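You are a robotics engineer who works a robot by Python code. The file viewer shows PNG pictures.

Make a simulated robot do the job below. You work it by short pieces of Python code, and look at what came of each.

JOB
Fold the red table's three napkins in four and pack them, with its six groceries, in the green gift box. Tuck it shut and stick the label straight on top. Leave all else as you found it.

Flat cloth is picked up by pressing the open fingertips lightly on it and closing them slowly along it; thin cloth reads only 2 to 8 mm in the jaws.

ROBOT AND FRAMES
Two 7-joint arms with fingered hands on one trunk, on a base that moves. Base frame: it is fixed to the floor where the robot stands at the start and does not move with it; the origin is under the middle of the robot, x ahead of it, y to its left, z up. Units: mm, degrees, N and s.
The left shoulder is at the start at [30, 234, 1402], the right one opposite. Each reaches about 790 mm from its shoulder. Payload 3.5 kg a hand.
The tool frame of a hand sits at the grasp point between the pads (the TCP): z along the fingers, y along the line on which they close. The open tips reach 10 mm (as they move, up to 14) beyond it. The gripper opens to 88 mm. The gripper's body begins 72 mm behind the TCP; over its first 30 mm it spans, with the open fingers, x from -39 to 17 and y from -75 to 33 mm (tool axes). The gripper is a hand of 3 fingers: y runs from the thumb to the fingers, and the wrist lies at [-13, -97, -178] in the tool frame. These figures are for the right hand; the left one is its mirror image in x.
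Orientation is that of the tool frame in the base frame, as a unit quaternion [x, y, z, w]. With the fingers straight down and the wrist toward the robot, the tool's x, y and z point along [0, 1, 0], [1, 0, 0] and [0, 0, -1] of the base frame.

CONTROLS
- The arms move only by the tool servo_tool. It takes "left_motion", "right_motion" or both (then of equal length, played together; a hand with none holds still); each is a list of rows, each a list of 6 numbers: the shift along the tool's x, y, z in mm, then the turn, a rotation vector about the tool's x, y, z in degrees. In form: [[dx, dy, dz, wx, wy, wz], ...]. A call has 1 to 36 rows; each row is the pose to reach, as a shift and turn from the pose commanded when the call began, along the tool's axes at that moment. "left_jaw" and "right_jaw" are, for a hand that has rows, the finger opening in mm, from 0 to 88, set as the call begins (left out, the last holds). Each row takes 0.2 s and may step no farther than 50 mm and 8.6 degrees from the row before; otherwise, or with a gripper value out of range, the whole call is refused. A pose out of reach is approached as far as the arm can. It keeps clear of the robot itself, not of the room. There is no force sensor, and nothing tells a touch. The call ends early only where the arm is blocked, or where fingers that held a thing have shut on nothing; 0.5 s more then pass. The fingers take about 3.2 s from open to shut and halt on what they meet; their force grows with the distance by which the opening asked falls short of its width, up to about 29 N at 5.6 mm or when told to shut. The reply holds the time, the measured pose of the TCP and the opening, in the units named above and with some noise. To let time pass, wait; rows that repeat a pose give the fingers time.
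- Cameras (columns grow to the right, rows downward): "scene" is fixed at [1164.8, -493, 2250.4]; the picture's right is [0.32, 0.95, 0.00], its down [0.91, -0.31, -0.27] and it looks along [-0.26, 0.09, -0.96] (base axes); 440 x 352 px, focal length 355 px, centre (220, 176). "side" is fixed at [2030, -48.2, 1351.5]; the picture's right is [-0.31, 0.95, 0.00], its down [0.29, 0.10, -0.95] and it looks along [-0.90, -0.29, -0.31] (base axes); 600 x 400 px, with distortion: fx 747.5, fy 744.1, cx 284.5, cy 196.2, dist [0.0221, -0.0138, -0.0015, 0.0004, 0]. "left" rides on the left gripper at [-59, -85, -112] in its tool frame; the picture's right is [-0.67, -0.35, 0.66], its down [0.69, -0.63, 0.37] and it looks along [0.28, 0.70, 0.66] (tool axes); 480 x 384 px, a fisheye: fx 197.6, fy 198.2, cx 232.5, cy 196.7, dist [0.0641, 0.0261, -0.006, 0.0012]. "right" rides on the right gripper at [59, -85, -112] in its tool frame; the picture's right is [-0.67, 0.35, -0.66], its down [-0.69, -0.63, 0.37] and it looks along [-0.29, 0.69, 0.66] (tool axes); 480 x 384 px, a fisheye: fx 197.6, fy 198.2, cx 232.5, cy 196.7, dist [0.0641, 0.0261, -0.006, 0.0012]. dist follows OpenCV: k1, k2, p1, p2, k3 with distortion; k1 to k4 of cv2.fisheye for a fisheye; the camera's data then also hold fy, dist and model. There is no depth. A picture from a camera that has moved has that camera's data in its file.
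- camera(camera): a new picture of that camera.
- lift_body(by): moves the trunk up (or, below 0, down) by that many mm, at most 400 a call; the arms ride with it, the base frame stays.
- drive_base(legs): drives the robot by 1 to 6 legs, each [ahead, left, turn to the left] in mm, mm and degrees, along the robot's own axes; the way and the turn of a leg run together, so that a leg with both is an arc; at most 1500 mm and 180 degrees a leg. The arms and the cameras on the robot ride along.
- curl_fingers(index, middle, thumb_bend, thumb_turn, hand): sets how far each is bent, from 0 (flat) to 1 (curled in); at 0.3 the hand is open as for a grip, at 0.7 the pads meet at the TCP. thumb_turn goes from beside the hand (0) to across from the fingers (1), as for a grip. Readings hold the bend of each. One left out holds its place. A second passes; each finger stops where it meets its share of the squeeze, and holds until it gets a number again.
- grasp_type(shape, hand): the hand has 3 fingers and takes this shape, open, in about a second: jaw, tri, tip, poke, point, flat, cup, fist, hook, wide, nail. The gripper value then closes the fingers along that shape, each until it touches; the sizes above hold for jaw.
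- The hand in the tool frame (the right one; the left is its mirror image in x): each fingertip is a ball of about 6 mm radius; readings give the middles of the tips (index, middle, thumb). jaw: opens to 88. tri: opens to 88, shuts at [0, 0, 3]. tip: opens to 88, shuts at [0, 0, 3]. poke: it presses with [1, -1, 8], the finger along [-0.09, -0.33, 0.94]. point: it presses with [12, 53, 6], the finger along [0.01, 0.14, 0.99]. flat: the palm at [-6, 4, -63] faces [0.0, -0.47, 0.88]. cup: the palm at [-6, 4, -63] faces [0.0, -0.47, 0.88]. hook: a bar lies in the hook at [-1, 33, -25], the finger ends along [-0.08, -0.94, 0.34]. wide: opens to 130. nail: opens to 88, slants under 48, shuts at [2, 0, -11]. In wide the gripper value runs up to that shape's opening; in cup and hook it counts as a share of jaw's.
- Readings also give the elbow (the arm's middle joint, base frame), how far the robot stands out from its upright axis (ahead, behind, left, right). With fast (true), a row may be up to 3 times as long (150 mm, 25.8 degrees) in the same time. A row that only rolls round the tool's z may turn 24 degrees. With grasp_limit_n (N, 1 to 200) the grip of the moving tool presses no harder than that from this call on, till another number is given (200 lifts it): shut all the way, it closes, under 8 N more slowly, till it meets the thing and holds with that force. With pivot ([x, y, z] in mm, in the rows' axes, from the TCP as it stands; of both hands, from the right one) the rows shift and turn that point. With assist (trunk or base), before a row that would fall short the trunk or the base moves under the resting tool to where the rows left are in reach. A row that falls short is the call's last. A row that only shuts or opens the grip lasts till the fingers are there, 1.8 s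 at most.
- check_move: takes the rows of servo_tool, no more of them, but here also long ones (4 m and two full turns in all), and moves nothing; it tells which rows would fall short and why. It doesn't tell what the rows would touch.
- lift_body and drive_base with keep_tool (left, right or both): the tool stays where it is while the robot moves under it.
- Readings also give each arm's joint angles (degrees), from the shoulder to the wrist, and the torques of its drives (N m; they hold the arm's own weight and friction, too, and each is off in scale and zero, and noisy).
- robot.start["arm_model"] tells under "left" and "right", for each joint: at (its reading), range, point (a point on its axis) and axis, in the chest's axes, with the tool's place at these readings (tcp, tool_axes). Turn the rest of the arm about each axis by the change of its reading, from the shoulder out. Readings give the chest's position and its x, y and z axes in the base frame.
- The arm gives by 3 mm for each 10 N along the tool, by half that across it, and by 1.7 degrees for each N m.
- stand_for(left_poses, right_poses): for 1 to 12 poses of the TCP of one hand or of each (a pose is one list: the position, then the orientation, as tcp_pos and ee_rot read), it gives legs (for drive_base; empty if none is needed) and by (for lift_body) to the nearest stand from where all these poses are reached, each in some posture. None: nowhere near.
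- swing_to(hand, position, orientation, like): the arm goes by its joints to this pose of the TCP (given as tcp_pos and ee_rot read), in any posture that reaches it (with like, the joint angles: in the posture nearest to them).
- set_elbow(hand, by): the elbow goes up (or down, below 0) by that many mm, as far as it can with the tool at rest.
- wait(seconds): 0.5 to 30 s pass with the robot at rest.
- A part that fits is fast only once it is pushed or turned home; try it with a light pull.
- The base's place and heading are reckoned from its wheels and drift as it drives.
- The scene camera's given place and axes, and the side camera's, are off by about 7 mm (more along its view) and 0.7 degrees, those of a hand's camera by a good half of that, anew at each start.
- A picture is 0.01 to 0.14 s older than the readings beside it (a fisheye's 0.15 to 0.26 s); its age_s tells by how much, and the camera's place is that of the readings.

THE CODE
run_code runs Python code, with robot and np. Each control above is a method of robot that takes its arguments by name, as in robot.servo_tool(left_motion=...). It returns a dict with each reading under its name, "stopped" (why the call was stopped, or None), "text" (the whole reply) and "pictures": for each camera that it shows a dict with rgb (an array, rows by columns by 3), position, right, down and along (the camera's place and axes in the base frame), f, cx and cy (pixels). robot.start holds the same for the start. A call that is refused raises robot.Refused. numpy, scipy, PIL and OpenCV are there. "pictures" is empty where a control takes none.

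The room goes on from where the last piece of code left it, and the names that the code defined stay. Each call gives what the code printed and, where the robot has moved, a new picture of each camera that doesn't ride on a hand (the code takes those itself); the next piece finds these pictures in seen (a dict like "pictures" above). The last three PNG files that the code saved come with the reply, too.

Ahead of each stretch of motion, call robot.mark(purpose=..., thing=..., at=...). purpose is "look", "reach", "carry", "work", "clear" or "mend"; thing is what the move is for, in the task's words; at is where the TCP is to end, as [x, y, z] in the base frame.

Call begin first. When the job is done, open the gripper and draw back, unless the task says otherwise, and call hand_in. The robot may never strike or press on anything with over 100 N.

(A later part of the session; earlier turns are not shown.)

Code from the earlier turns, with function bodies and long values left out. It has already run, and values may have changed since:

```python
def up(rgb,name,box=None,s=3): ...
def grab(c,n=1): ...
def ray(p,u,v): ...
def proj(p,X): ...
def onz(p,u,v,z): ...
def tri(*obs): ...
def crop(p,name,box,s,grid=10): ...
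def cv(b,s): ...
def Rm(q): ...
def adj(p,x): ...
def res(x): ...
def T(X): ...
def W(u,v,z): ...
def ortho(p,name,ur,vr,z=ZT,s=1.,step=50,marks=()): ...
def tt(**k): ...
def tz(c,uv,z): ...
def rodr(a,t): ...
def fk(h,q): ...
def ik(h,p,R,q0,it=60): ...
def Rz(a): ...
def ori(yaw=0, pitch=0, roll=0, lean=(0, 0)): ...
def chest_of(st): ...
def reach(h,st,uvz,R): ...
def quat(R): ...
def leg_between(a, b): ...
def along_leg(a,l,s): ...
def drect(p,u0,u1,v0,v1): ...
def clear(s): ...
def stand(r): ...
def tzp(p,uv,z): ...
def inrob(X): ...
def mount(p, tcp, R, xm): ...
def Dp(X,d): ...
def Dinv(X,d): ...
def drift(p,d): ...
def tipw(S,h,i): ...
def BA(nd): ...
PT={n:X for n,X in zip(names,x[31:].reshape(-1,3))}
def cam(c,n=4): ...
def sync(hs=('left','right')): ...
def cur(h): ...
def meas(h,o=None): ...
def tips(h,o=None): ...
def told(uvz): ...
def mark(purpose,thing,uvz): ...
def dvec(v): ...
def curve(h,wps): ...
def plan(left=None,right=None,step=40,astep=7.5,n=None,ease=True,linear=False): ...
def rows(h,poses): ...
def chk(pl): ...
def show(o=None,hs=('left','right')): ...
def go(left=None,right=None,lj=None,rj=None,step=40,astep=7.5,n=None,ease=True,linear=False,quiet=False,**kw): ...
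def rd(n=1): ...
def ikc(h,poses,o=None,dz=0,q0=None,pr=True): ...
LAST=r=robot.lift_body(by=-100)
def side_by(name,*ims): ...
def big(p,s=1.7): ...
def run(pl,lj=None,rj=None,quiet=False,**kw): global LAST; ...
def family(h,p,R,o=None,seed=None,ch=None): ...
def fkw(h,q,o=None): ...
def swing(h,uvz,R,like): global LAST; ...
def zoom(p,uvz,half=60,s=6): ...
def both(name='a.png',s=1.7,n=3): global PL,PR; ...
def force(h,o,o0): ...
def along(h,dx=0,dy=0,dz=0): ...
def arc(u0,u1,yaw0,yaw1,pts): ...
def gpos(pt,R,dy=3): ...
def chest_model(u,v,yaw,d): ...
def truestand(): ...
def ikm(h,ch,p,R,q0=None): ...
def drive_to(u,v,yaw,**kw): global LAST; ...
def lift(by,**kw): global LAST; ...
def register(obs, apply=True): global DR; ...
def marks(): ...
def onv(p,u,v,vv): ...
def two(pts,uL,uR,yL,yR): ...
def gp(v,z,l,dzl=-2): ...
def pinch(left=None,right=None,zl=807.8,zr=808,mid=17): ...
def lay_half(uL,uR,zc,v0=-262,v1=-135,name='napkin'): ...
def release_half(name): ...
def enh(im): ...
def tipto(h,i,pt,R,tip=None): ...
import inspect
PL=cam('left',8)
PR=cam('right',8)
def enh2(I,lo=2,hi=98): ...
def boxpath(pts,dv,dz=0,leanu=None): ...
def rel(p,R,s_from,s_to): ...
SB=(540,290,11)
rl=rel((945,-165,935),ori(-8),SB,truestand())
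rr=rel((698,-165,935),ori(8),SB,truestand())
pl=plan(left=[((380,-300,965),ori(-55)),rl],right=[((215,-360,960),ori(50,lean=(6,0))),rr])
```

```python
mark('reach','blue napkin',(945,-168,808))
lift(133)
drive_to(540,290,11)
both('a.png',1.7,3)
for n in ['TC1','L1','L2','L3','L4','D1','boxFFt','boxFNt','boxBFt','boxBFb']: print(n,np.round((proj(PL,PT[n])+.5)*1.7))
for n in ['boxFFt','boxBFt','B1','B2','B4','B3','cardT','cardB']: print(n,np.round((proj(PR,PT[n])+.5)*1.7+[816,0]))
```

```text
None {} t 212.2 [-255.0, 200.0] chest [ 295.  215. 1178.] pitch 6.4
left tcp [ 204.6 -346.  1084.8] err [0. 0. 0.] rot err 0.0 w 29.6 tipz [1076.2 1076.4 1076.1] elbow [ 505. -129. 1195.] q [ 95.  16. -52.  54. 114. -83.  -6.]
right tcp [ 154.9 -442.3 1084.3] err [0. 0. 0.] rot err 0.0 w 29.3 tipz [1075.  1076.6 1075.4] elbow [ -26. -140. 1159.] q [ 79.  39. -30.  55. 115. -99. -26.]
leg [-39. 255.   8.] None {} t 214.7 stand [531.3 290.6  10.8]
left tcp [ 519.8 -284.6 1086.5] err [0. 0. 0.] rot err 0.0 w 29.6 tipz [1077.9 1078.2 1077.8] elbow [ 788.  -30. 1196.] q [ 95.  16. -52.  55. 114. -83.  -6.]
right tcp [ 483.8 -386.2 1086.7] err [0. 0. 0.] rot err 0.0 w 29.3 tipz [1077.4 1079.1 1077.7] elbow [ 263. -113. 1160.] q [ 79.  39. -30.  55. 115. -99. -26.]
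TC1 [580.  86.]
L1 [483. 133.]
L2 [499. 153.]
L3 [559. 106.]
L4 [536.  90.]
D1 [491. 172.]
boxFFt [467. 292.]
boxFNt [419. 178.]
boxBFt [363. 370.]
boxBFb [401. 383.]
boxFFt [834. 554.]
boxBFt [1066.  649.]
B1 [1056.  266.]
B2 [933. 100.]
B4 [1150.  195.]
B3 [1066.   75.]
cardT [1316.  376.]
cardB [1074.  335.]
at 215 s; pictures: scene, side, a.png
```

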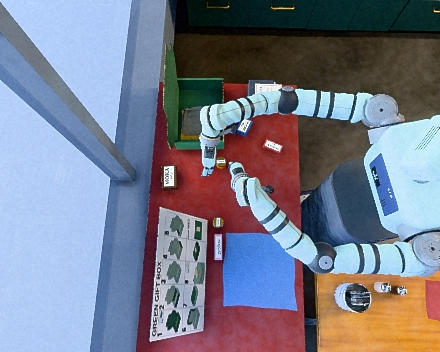

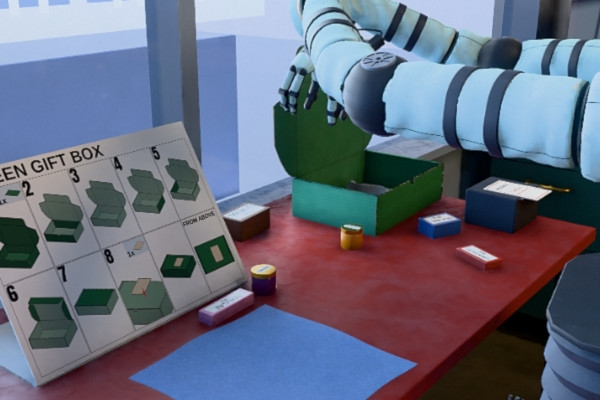

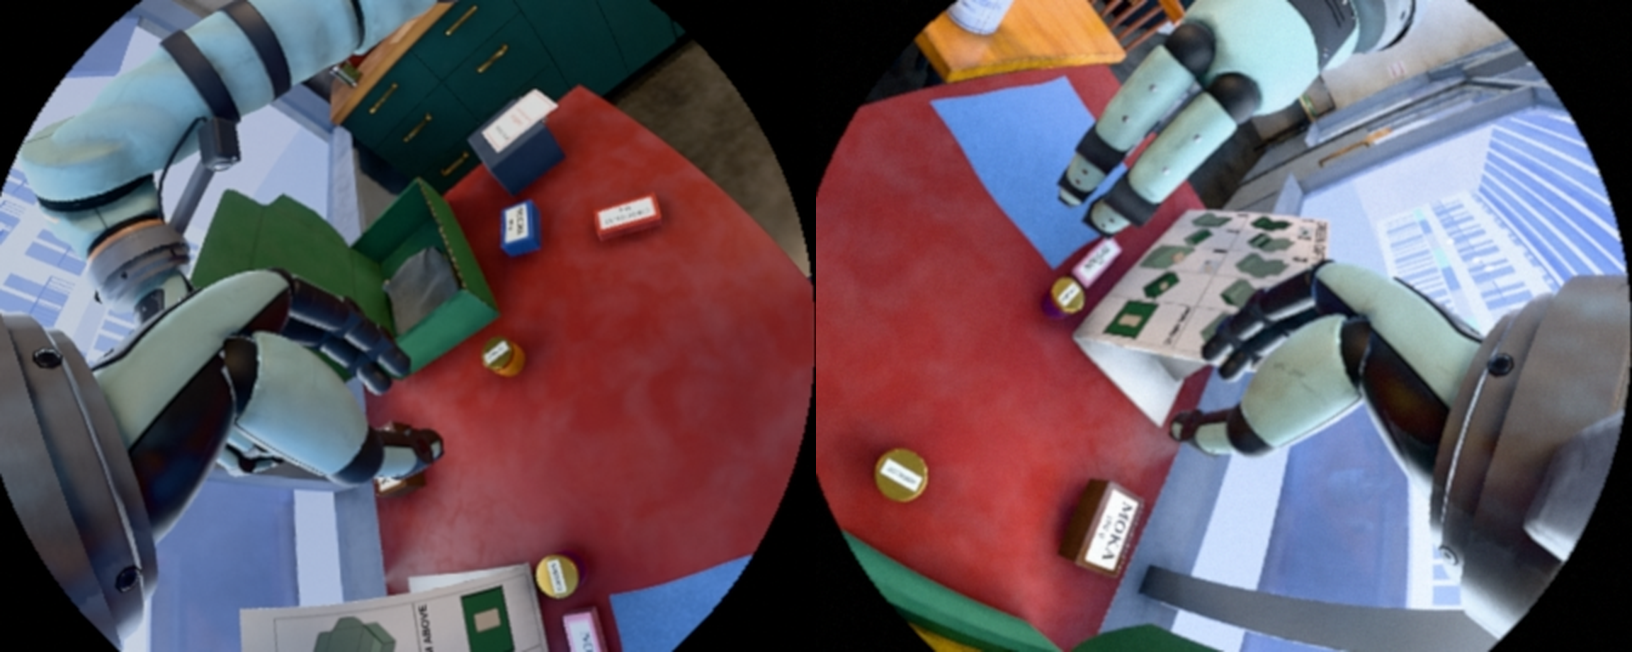

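```python
register([(PL,'TC1',580,85,1.7),(PL,'L1',482,133,1.7),(PL,'L2',499,153,1.7),(PL,'L3',558,105,1.7),(PL,'L4',535,89,1.7),(PL,'boxFFt',466,291,1.7),(PL,'boxFNt',418,177,1.7),(PL,'B1',610,595,1.7),(PR,'B1',1055-816,269,1.7),(PR,'B2',931-816,102,1.7),(PR,'B3',1066-816,76,1.7),(PR,'cardB',1074-816,338,1.7)])
print(truestand())
RLb=ori(-9,1); RRb=ori(6)
mL=np.array([963.7-15,-169]); mR=np.array([683.3+15,-166.5])
gL=gpos((*mL,0),RLb)[:2]; gR=gpos((*mR,0),RRb)[:2]
pl=plan(left=[((680,-205,1010),ori(-55)),((880,-170,900),ori(-20)),((*gL,830),RLb)],right=[((560,-290,1010),ori(52)),((668,-185,900),ori(15)),((*gR,830),RRb)],step=42); chk(pl)
a=ikc('left',pl['left']); b=ikc('right',pl['right']); print(np.round([x[2] for x in a]))
```

```text
drift [ 5.69  0.24 -0.22] -> [ 8.86  0.34 -0.1 ] res [-0.8  0.1  0.2 -0.1 -0.6 -0.2 -0.2  0.3  0.2  0.2  0.  -0.6  0.6  0.2
 -0.5  0.4  0.  -0.4  0.3 -0.5 -0.1 -0.1 -0.4 -0.   0.4]
[533.58608502 291.9307221   10.90892463]
CHECK {'left': 15, 'right': 15} every row is in reach
left fingertips at the last pose, as now bent (base frame): [[1277.0, -405.0, 827.0], [1289.0, -411.0, 827.0], [1303.0, -370.0, 827.0]]
right fingertips at the last pose, as now bent (base frame): [[1059.0, -321.0, 826.0], [1045.0, -317.0, 825.0], [1065.0, -279.0, 827.0]]
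left maxerr [0. 0. 0. 0. 0. 0. 0. 0. 0. 0. 0. 0. 0. 0. 0.] q [ 40.  67. -50.  95.  71. -46.  32.] elbow [1055.  190. 1085.]
right maxerr [0. 0. 0. 0. 0. 0. 0. 0. 0. 0. 0. 0. 0. 0. 0.] q [  63.   10.  -68.   83.   53. -107.  120.] elbow [ 389.  -58. 1018.]
[[ 815.  -30. 1187.]
 [ 855.  -22. 1175.]
 [ 890.   -9. 1165.]
 [ 920.    6. 1156.]
 [ 948.   24. 1147.]
 [ 972.   43. 1139.]
 [ 996.   67. 1134.]
 [1016.   92. 1129.]
 [1033.  118. 1126.]
 [1045.  141. 1122.]
 [1053.  160. 1118.]
 [1057.  173. 1112.]
 [1058.  183. 1102.]
 [1056.  188. 1091.]
 [1055.  190. 1085.]]
at 215 s; pictures: scene, side
```

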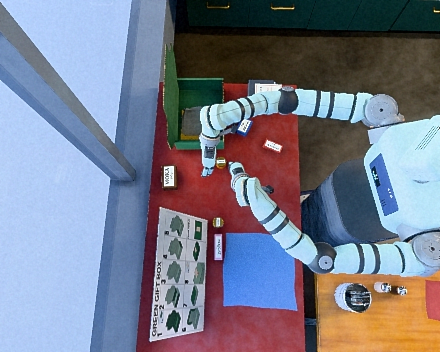

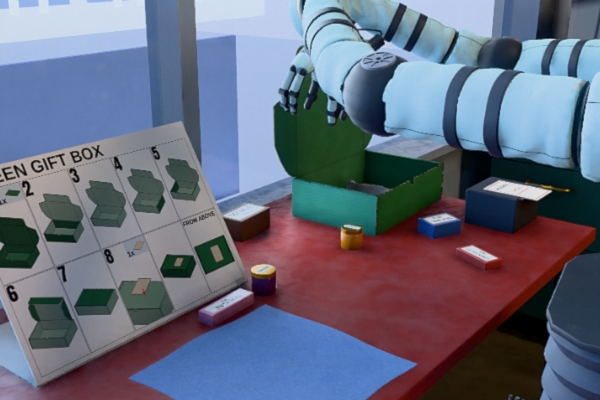

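```python
RLb=ori(-14,1); RRb=ori(12)
gL=gpos((*mL,0),RLb)[:2]; gR=gpos((*mR,0),RRb)[:2]
pl=plan(left=[((680,-205,1015),ori(-55)),((860,-172,930),ori(-26)),((gL[0]-8,gL[1],868),ori(-15,1))],right=[((560,-290,1015),ori(54)),((660,-195,925),ori(24)),((gR[0]-2,gR[1],868),ori(13))],step=42); chk(pl)
run(pl,lj=38,rj=38)
both('a.png',1.7,3)
side_by('b.png',ortho(PL,None,(650,1000),(-340,0),z=802.5,s=2,marks=[mL,mR]),ortho(PR,None,(650,1000),(-340,0),z=802.5,s=2,marks=[mL,mR]))
```

```text
CHECK {'left': 14, 'right': 14} every row is in reach
left fingertips at the last pose, as now bent (base frame): [[1268.0, -400.0, 864.0], [1279.0, -408.0, 864.0], [1297.0, -368.0, 865.0]]
right fingertips at the last pose, as now bent (base frame): [[1060.0, -320.0, 864.0], [1046.0, -318.0, 863.0], [1060.0, -277.0, 865.0]]
t 218.7 rows 14 trunk [-255.0, 200.0]
left tcp [ 938.9 -172.6  867.2] err [-1.1 -0.7 -0.8] rot err 0.2 w 36.9 tipz [857.5 858.8 859. ] elbow [1058.  192. 1106.] q [ 43.  70. -48.  98.  81. -49.  24.]
right tcp [ 696.5 -170.1  867. ] err [-0.4 -0.6 -1. ] rot err 0.2 w 36.1 tipz [857.7 857.  859.7] elbow [ 374.  -67. 1030.] q [  65.   13.  -65.   90.   56. -108.  113.]
at 219 s; pictures: scene, side, a.png, b.png
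```

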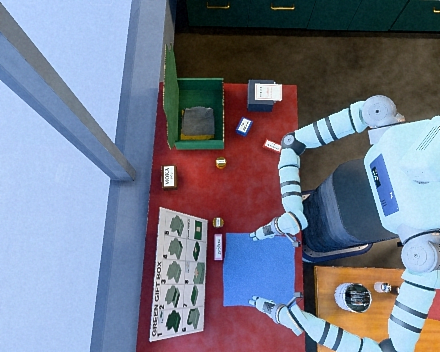

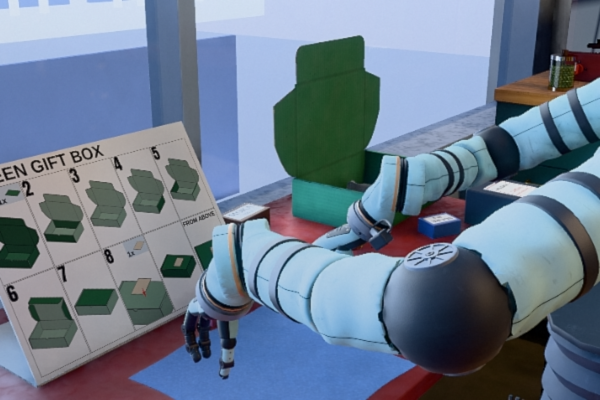

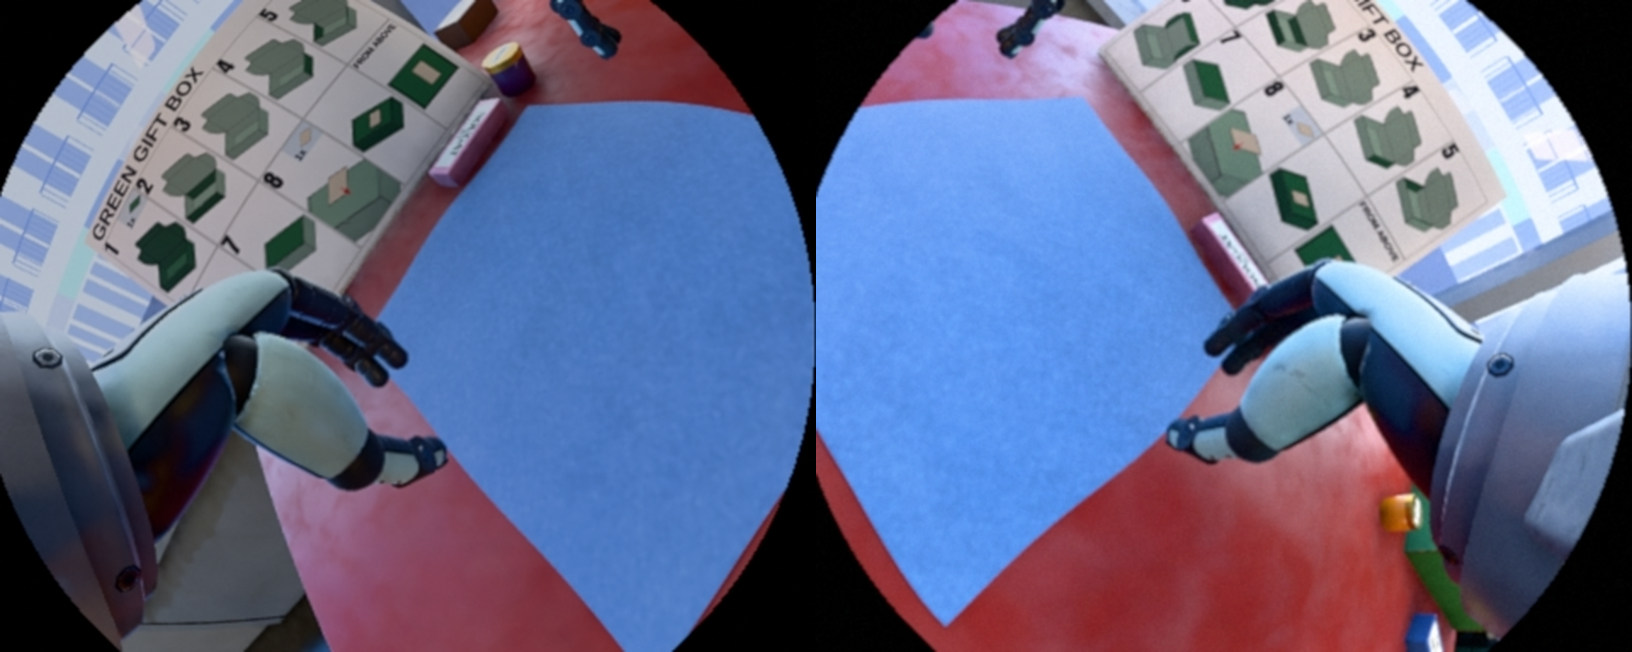

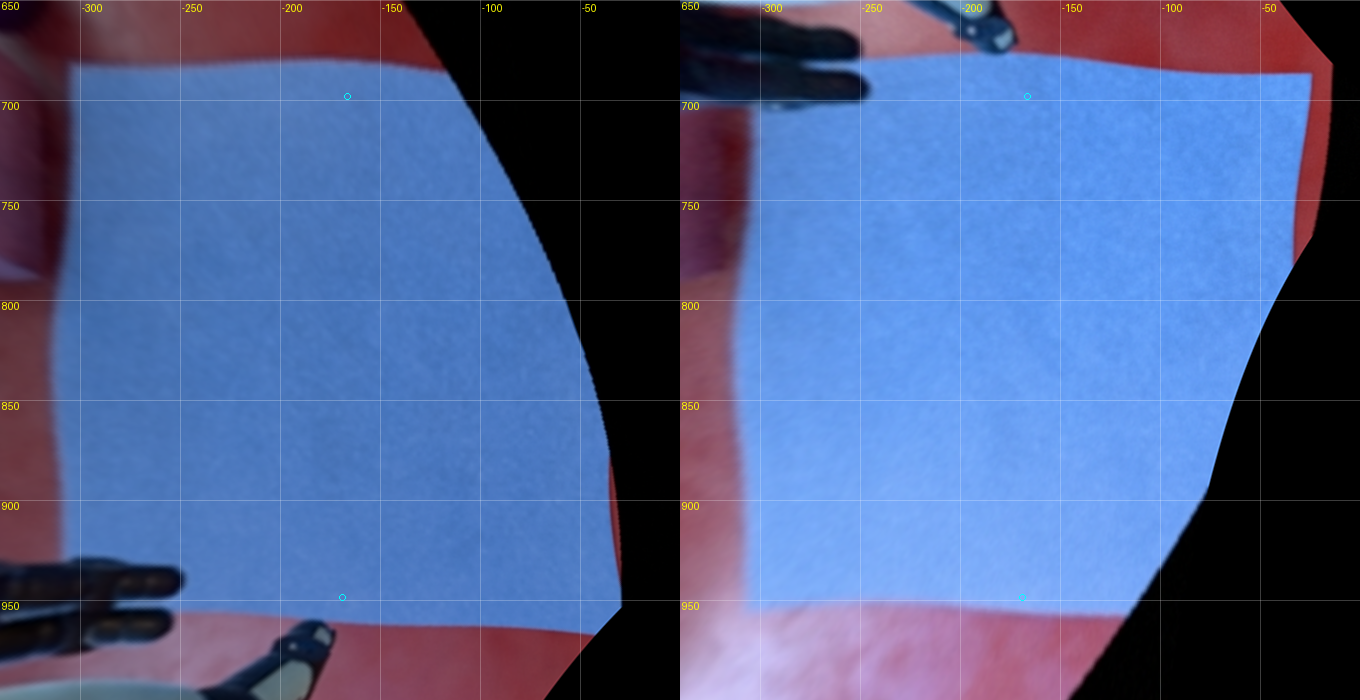

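```python
mL=np.array([942.5,-168]); mR=np.array([695,-165.5])
gL=gpos((*mL,0),RLb)[:2]; gR=gpos((*mR,0),RRb)[:2]
go(left=[((*gL,822),RLb)],right=[((*gR,822),RRb)],n=3,lj=39,rj=39)
pinch(left=(gL,RLb),right=(gR,RRb),zl=807.6,zr=807.8)
both('a.png',1.7,2)
```

```text
t 219.6 rows 3 trunk [-255.0, 200.0]
left tcp [ 940.5 -171.4  821.3] err [-1.3 -0.4 -0.7] rot err 0.4 w 38.0 tipz [811.6 812.3 813.1] elbow [1050.  191. 1080.] q [ 40.  66. -50.  93.  76. -44.  22.]
right tcp [ 695.5 -168.6  820.9] err [-0.1 -0.2 -1.1] rot err 0.4 w 38.0 tipz [811.5 811.  812.8] elbow [ 375.  -55. 1013.] q [  62.   12.  -68.   85.   50. -101.  112.]
t 220.5 rows 3 trunk [-255.0, 200.0]
left tcp [ 940.6 -171.1  809.9] err [-1.2 -0.2  2.3] rot err 0.3 w 38.8 tipz [800.2 801.6 801.8] elbow [1047.  189. 1073.] q [ 39.  65. -50.  91.  75. -43.  21.]
right tcp [ 695.2 -168.   810.2] err [-0.4  0.5  2.4] rot err 0.4 w 38.8 tipz [800.9 802.3 801.9] elbow [ 376.  -53. 1010.] q [ 61.  11. -69.  83.  48. -99. 111.]
 mid left 19.4 [[-4.1, 8.9, 1.2], [8.8, 13.3, 0.4], [-1.5, -4.8, -1.4]]
 mid right 19.0 [[4.7, 10.6, 1.4], [-9.1, 13.0, 0.8], [1.0, -5.2, -0.8]]
 end left 8.7 [[-4.9, 7.2, 1.1], [9.1, 7.9, 2.5], [-0.7, -4.9, 0.5]]
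 end right 9.9 [[5.3, 7.3, 1.8], [-8.7, 8.5, 1.6], [0.7, -3.0, -1.2]]
at 223 s; pictures: scene, side, a.png
```

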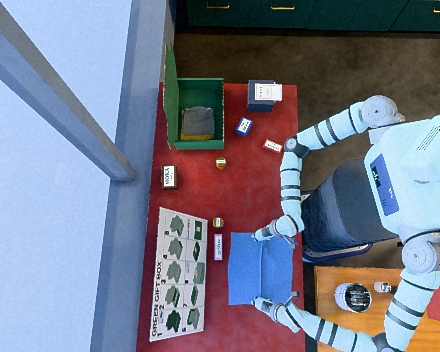

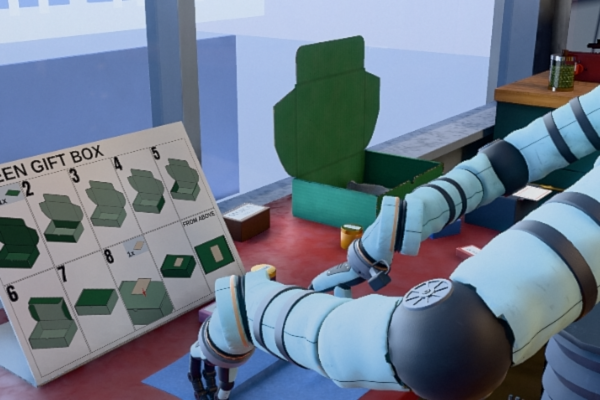

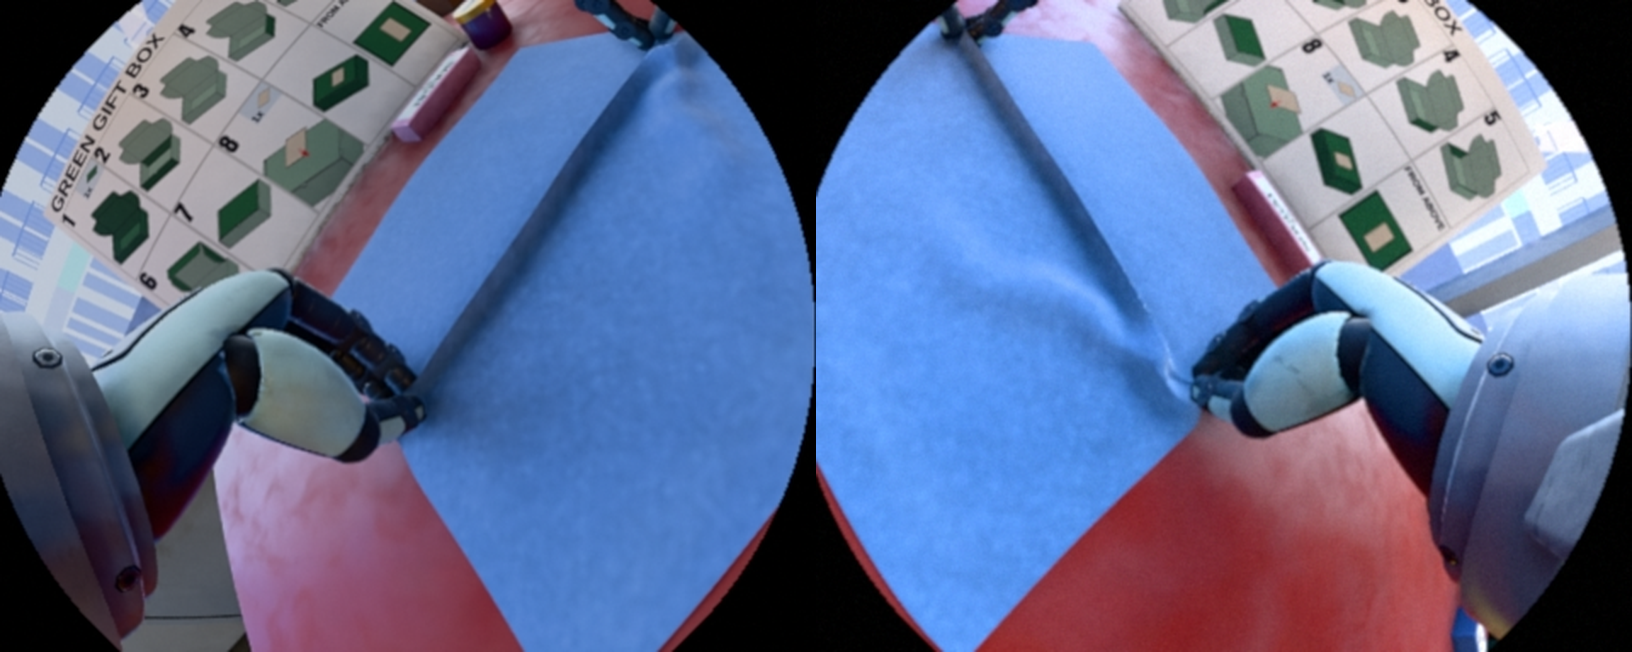

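```python
mark('work','fold the blue napkin in half',(386,-235,968))
sp=gL[0]-gR[0]; print(sp)
uR=386; uL=uR+sp
pl=plan(left=[((gL[0],gL[1],850),RLb),((gL[0]-12,-171,925),RLb),((gL[0]-90,-178,970),ori(-15)),((uL+40,-220,974),ori(-16)),((uL,-240,968),ori(-16))],right=[((gR[0],gR[1],850),RRb),((gR[0]-12,-169,925),RRb),((gR[0]-90,-177,970),ori(14)),((uR+40,-220,974),ori(16)),((uR,-240,968),ori(16))],step=28); chk(pl)
run(pl)
robot.wait(seconds=0.5) if False else None
both('a.png',1.7,2)
```

```text
246.1506097783771
CHECK {'left': 17, 'right': 17} every row is in reach
left fingertips at the last pose, as now bent (base frame): [[965.0, -345.0, 965.0], [975.0, -353.0, 965.0], [974.0, -338.0, 967.0]]
right fingertips at the last pose, as now bent (base frame): [[747.0, -261.0, 967.0], [732.0, -263.0, 966.0], [743.0, -255.0, 969.0]]
!! stopped in row 5 (right hand): the held thing left the tool; the commanded pose is now the measured one {'stopped in row 5 (right hand)': 'the held thing left the tool; the commanded pose is now the measured one'}
left tcp [ 930.4 -171.8  917.1] err [298.3  68.2 -50.9] rot err 2.1 w 8.0 tipz [910.2 908.4 910.4] elbow [1064.  193. 1131.] q [ 47.  74. -47. 103.  85. -55.  30.]
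right tcp [ 684.7 -169.2  916.6] err [298.7  70.8 -51.4] rot err 3.7 w 0.0 tipz [907.4 907.9 908.7] elbow [ 369.  -74. 1042.] q [  66.   15.  -59.   96.   65. -120.  117.]
Traceback (most recent call last):
  File "code94", line 5, in <module>
    run(pl)
    ~~~^^^^
  File "code17", line 15, in run
    show(); sync(list(pl)); raise RuntimeError('stopped: '+str(r['stopped']))
                            ^^^^^^^^^^^^^^^^^^^^^^^^^^^^^^^^^^^^^^^^^^^^^^^^^
RuntimeError: stopped: stopped in row 5 (right hand): the held thing left the tool; the commanded pose is now the measured one
at 224 s; pictures: scene, side
```

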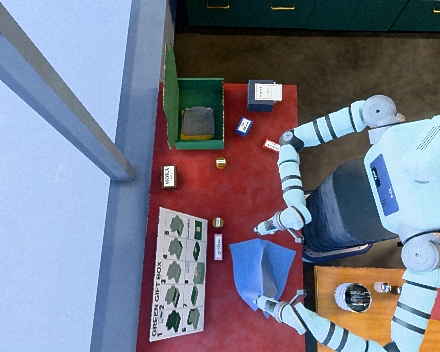

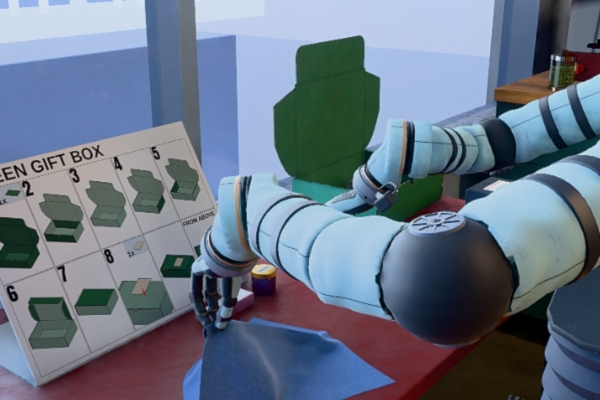

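```python
both('a.png',1.7,3)
pc=cam('scene',4)
side_by('b.png',ortho(PL,None,(650,1000),(-340,0),z=803,s=1.6),ortho(PR,None,(650,1000),(-340,0),z=803,s=1.6),ortho(pc,None,(650,1000),(-340,0),z=803,s=1.6))
print(LAST['right_fingertips'],LAST['left_fingertips'])
```

```text
[[4.9, 3.2, 3.2], [-8.7, 4.2, 2.7], [-1.0, -3.6, 1.9]] [[-4.9, 7.2, 1.1], [8.8, 7.2, 2.8], [-0.4, -5.6, 0.6]]
at 228 s; pictures: a.png, b.png
```

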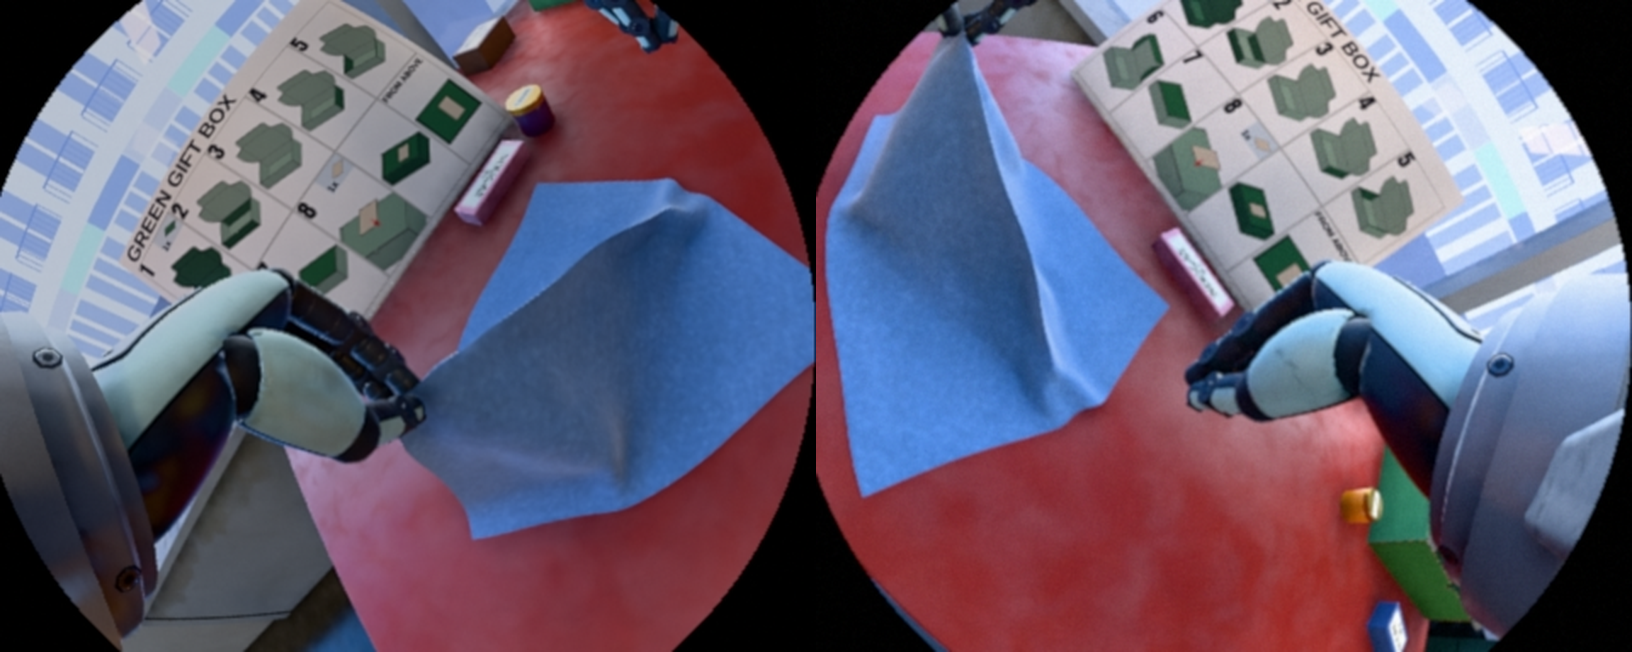

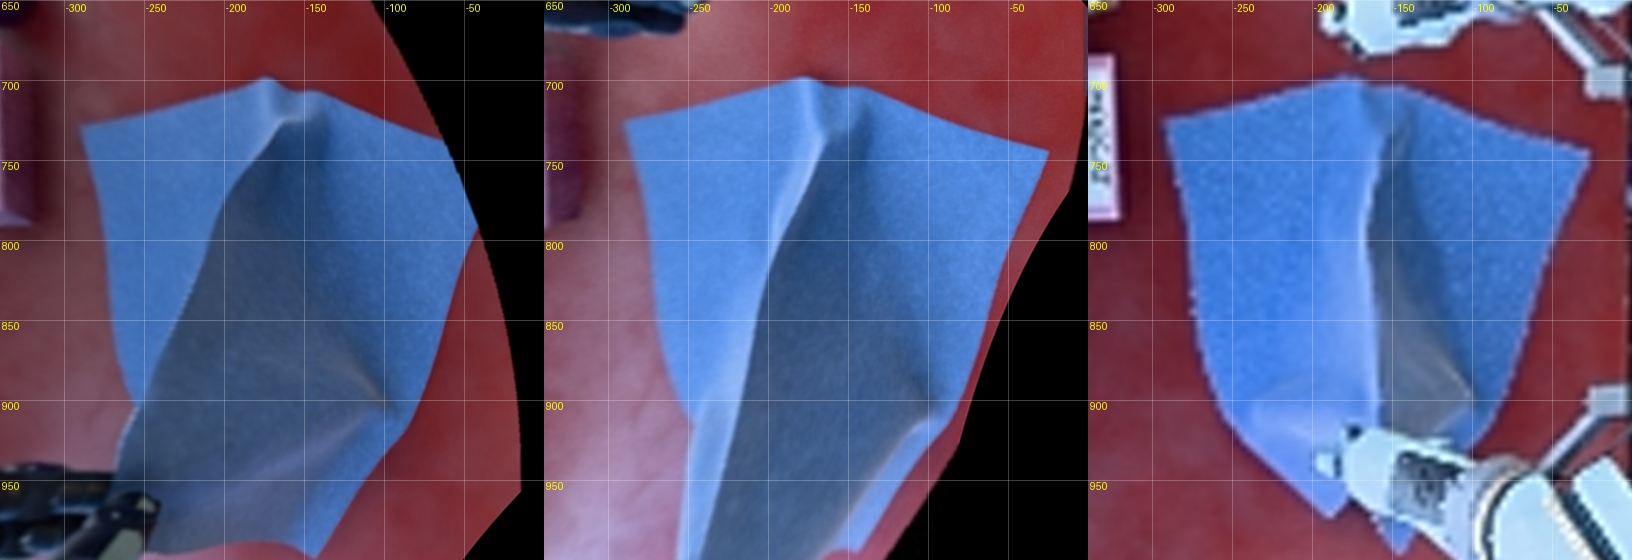

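```python
mark('mend','blue napkin',(726,-162,808))
RRb=ori(6); mR=np.array([726,-159.]); gR=gpos((*mR,0),RRb)[:2]
go(right=[((705,-165,880),ori(9)),((*gR,835),RRb)],rj=43,n=7)
both('a.png',1.7,2)
side_by('b.png',ortho(PL,None,(650,850),(-300,-10),z=803,s=2.4,marks=marks()),ortho(PR,None,(650,850),(-300,-10),z=803,s=2.4,marks=marks()))
```

```text
t 230.1 rows 7 trunk [-255.0, 200.0]
right tcp [ 726.3 -162.5  834.5] err [-0.1 -0.5 -0.5] rot err 0.2 w 42.6 tipz [824.9 825.5 825.8] elbow [ 415.  -44. 1018.] q [  64.    4.  -66.   78.   51. -108.  119.]
at 230 s; pictures: scene, side, a.png, b.png
```

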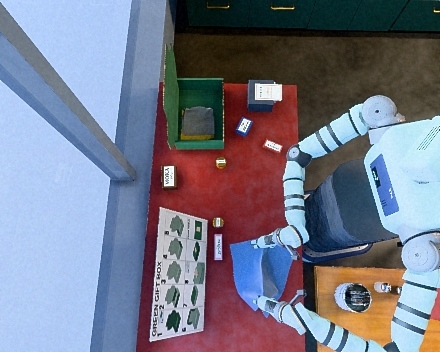

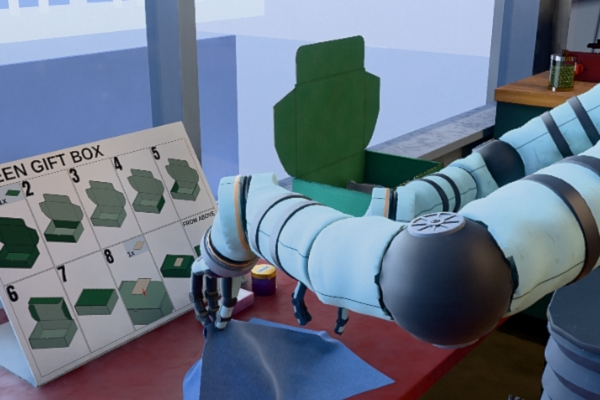

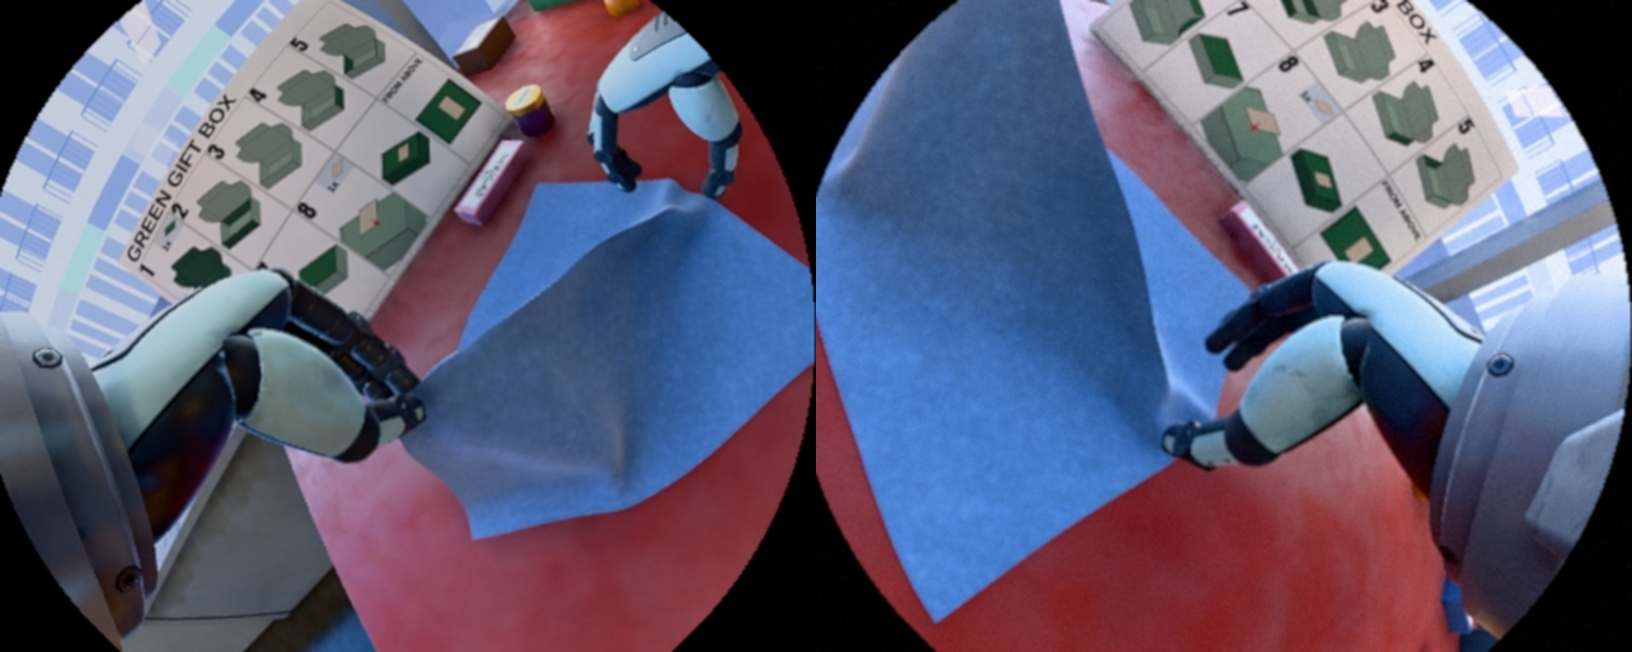

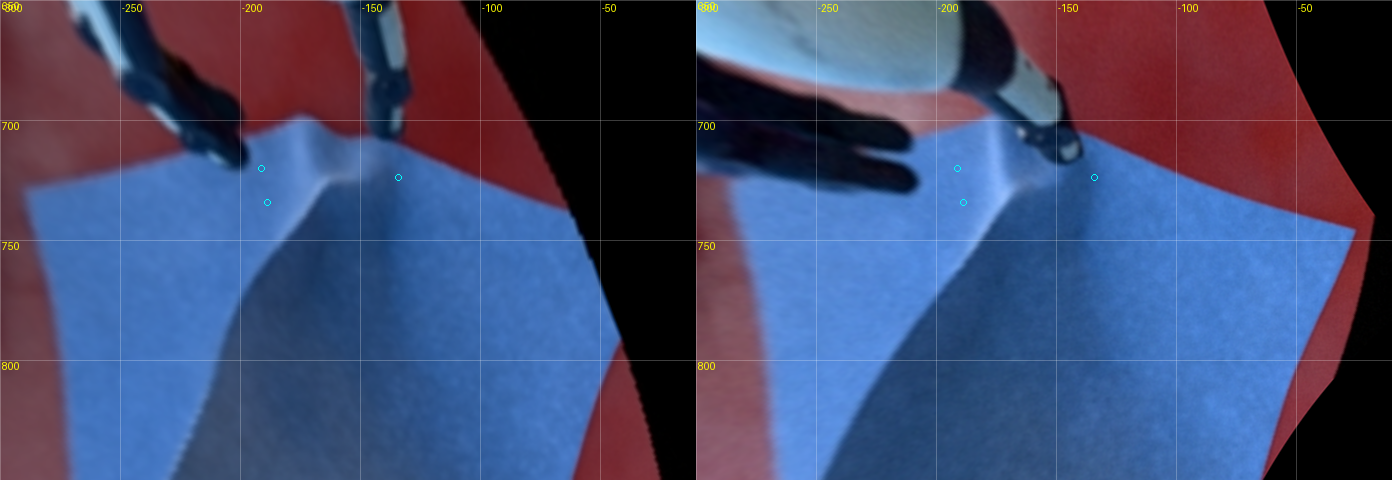

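```python
gR=gR+[2,1]
pinch(right=(gR,RRb),zr=807.8)
both('a.png',1.7,2)
```

```text
t 231.1 rows 3 trunk [-255.0, 200.0]
right tcp [ 728.9 -161.   810.1] err [ 0.6 -0.   2.3] rot err 0.5 w 42.9 tipz [800.6 801.2 801.8] elbow [ 418.  -41. 1016.] q [  64.    3.  -70.   74.   49. -103.  119.]
 mid right 19.8 [[4.9, 10.6, 1.8], [-9.2, 12.6, 1.5], [0.9, -5.8, -0.6]]
 end right 12.2 [[4.7, 7.4, 2.1], [-9.2, 9.8, 1.5], [-0.3, -5.0, -0.2]]
at 233 s; pictures: scene, side, a.png
```

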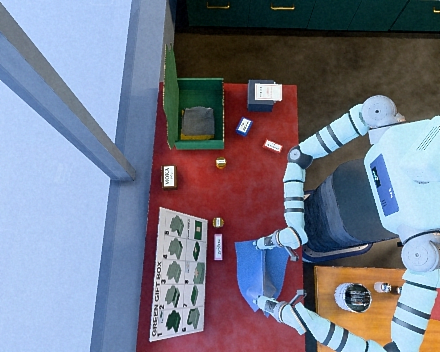

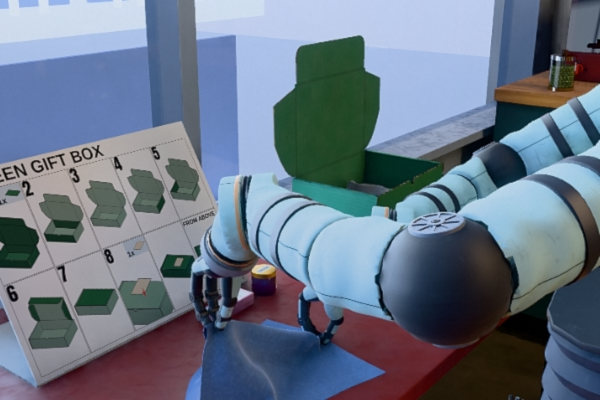

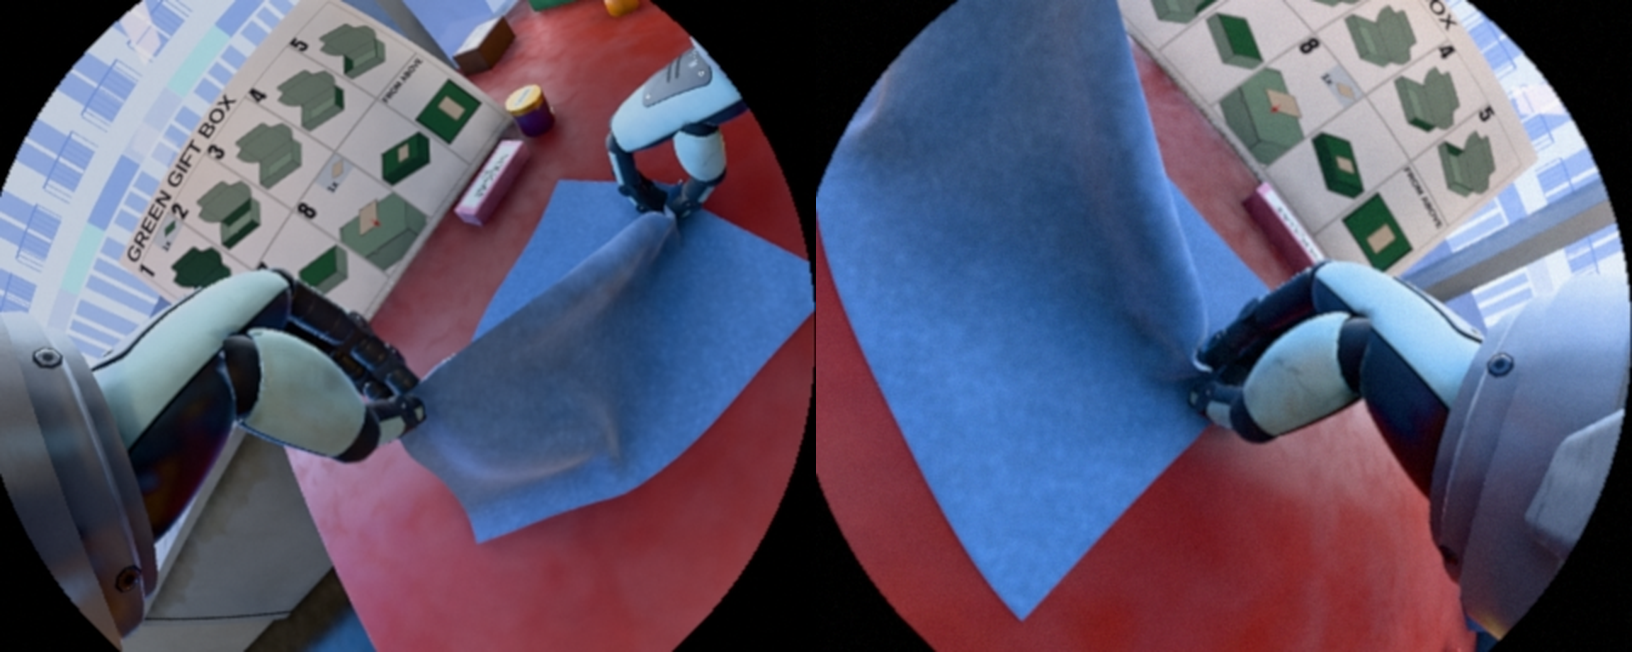

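```python
mark('work','fold the blue napkin in half',(386,-235,968))
pL=cur('left')[0]; pR=cur('right')[0]; print(np.linalg.norm(pL-pR))
pl=plan(left=[(pL+[0,0,2],RLb),(pL+[-2,2,14],RLb),((918,-170,958),RLb),((870,-176,974),ori(-15))],right=[((720,-162,840),RRb),((701,-166,905),ori(9)),((689,-169,958),ori(12)),((641,-176,974),ori(14))],step=22); chk(pl)
print(np.round([np.linalg.norm(a[0]-b[0]) for a,b in zip(pl['left'],pl['right'])]))
run(pl)
both('a.png',1.7,2)
```

```text
229.5376853810759
CHECK {'left': 11, 'right': 11} every row is in reach
left fingertips at the last pose, as now bent (base frame): [[1210.0, -368.0, 972.0], [1221.0, -376.0, 972.0], [1220.0, -360.0, 973.0]]
right fingertips at the last pose, as now bent (base frame): [[1007.0, -293.0, 972.0], [993.0, -294.0, 972.0], [1004.0, -280.0, 974.0]]
[227. 225. 225. 226. 228. 230. 229. 229. 229. 229. 229.]
t 236.5 rows 11 trunk [-255.0, 200.0]
left tcp [ 870.2 -176.4  974.2] err [ 0.2 -0.4  0.2] rot err 0.3 w 8.0 tipz [967.1 965.4 967.6] elbow [1056.  163. 1150.] q [ 57.  72. -48. 110.  87. -67.  45.]
right tcp [ 640.4 -175.8  974.2] err [-0.6  0.2  0.2] rot err 0.3 w 6.8 tipz [965.1 965.7 966.9] elbow [ 335.  -85. 1053.] q [  66.   21.  -51.  107.   76. -131.  118.]
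at 237 s; pictures: scene, side, a.png
```

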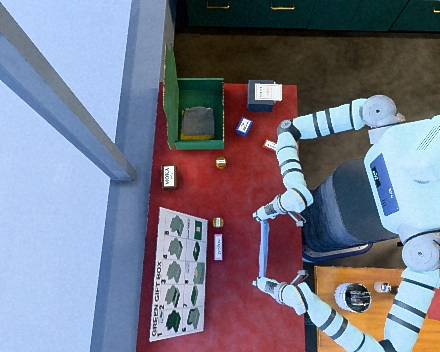

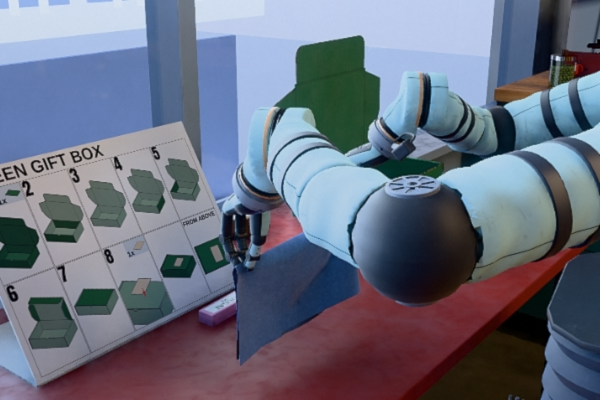

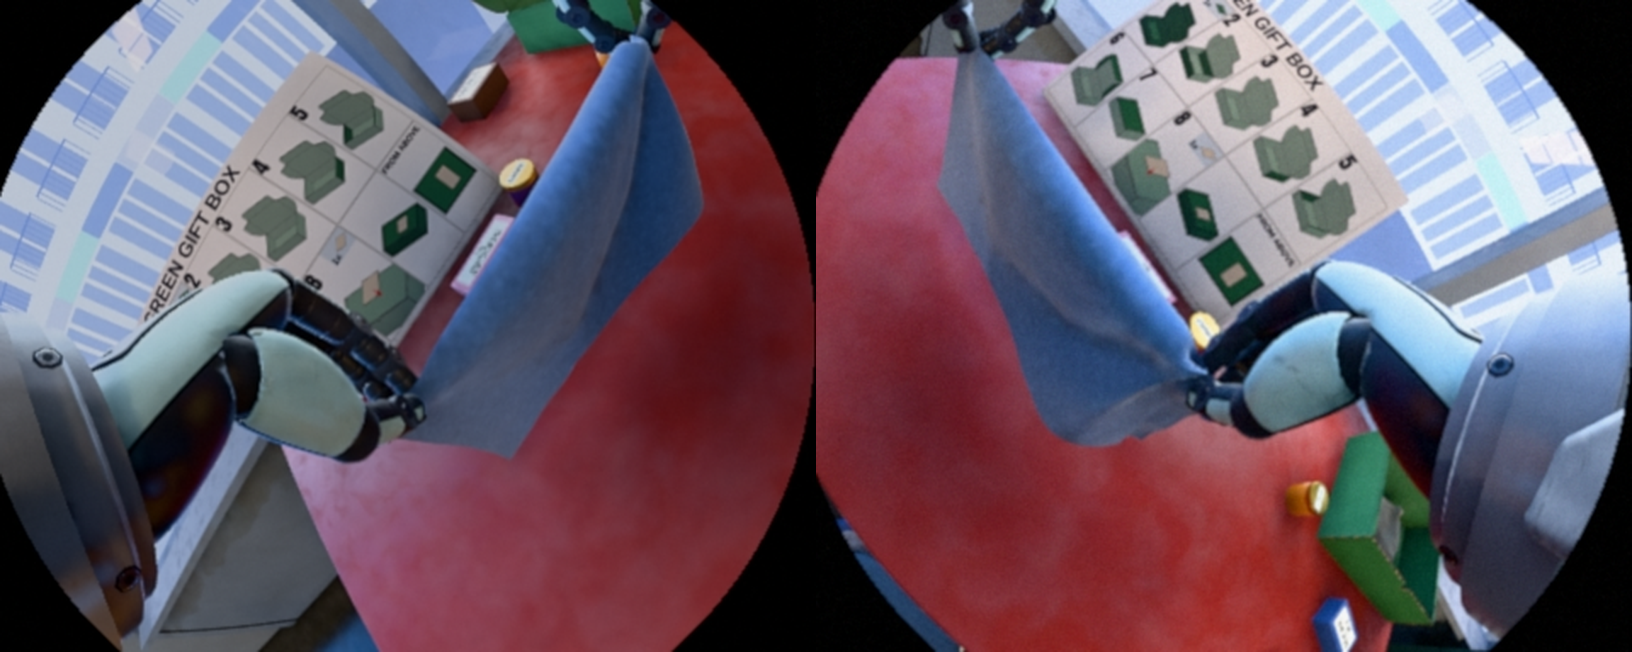

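```python
print([j['range'] for j in robot.start['arm_model']['right']['joints']] if 'joints' in robot.start['arm_model']['right'] else robot.start['arm_model']['right'])
uR=396; uL=uR+235
pl=plan(left=[((760,-195,974),ori(-16)),((uL+15,-232,970),ori(-16)),((uL,-243,964),ori(-16))],right=[((527,-195,974),ori(15)),((uR+15,-232,970),ori(14)),((uR,-243,964),ori(13))],step=28); chk(pl)
run(pl)
both('a.png',1.7,2)
ps=cam('side',3); zoom(ps,(510,-243,900),75,5).save('c.png')
```

```text
{'at': [-25.85, 38.54, 5.48, 128.91, 51.5, -74.14, 34.68], 'range': [[-66.0, 170.0], [-23.0, 147.0], [-147.0, 147.0], [2.0, 144.0], [-164.0, 164.0], [-164.0, 164.0], [-172.0, 172.0]], 'point': [[38.3, -170.8, 1.5], [29.6, -237.6, 3.5], [-7.0, -291.5, -59.1], [-66.1, -423.2, -215.4], [29.5, -420.6, -223.1], [216.8, -378.7, -192.5], [250.0, -378.8, -236.4]], 'axis': [[-0.0004, -0.9549, 0.297], [-0.9004, 0.1295, 0.4153], [-0.4053, -0.5966, -0.6927], [0.0713, -0.776, 0.6266], [0.9638, 0.2155, 0.1572], [0.6947, -0.7122, -0.1009], [0.6027, -0.0014, -0.798]], 'slides': [False, False, False, False, False, False, False], 'tcp': [313.9, -366.3, -370.3], 'tool_axes': [[-0.0001, 1.0, -0.0018], [1.0, 0.0001, 0.0011], [0.0011, -0.0018, -1.0]]}
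CHECK {'left': 11, 'right': 11} every row is in reach
left fingertips at the last pose, as now bent (base frame): [[963.0, -347.0, 961.0], [974.0, -355.0, 961.0], [973.0, -340.0, 962.0]]
right fingertips at the last pose, as now bent (base frame): [[754.0, -271.0, 961.0], [740.0, -269.0, 961.0], [752.0, -257.0, 962.0]]
t 239.4 rows 11 trunk [-255.0, 200.0]
left tcp [ 628.8 -242.8  964.3] err [-2.2  0.2  0.3] rot err 0.3 w 8.0 tipz [957.2 955.5 957.7] elbow [ 905.   10. 1117.] q [ 76.  33. -61.  95.  74. -85.  73.]
right tcp [ 393.3 -242.6  963.6] err [-2.7  0.4 -0.4] rot err 0.4 w 6.8 tipz [954.5 955.  956.3] elbow [ 122.  -12. 1056.] q [  40.   57.  -27.  120.   76. -104.   81.]
at 241 s; pictures: scene, side, a.png, c.png
```

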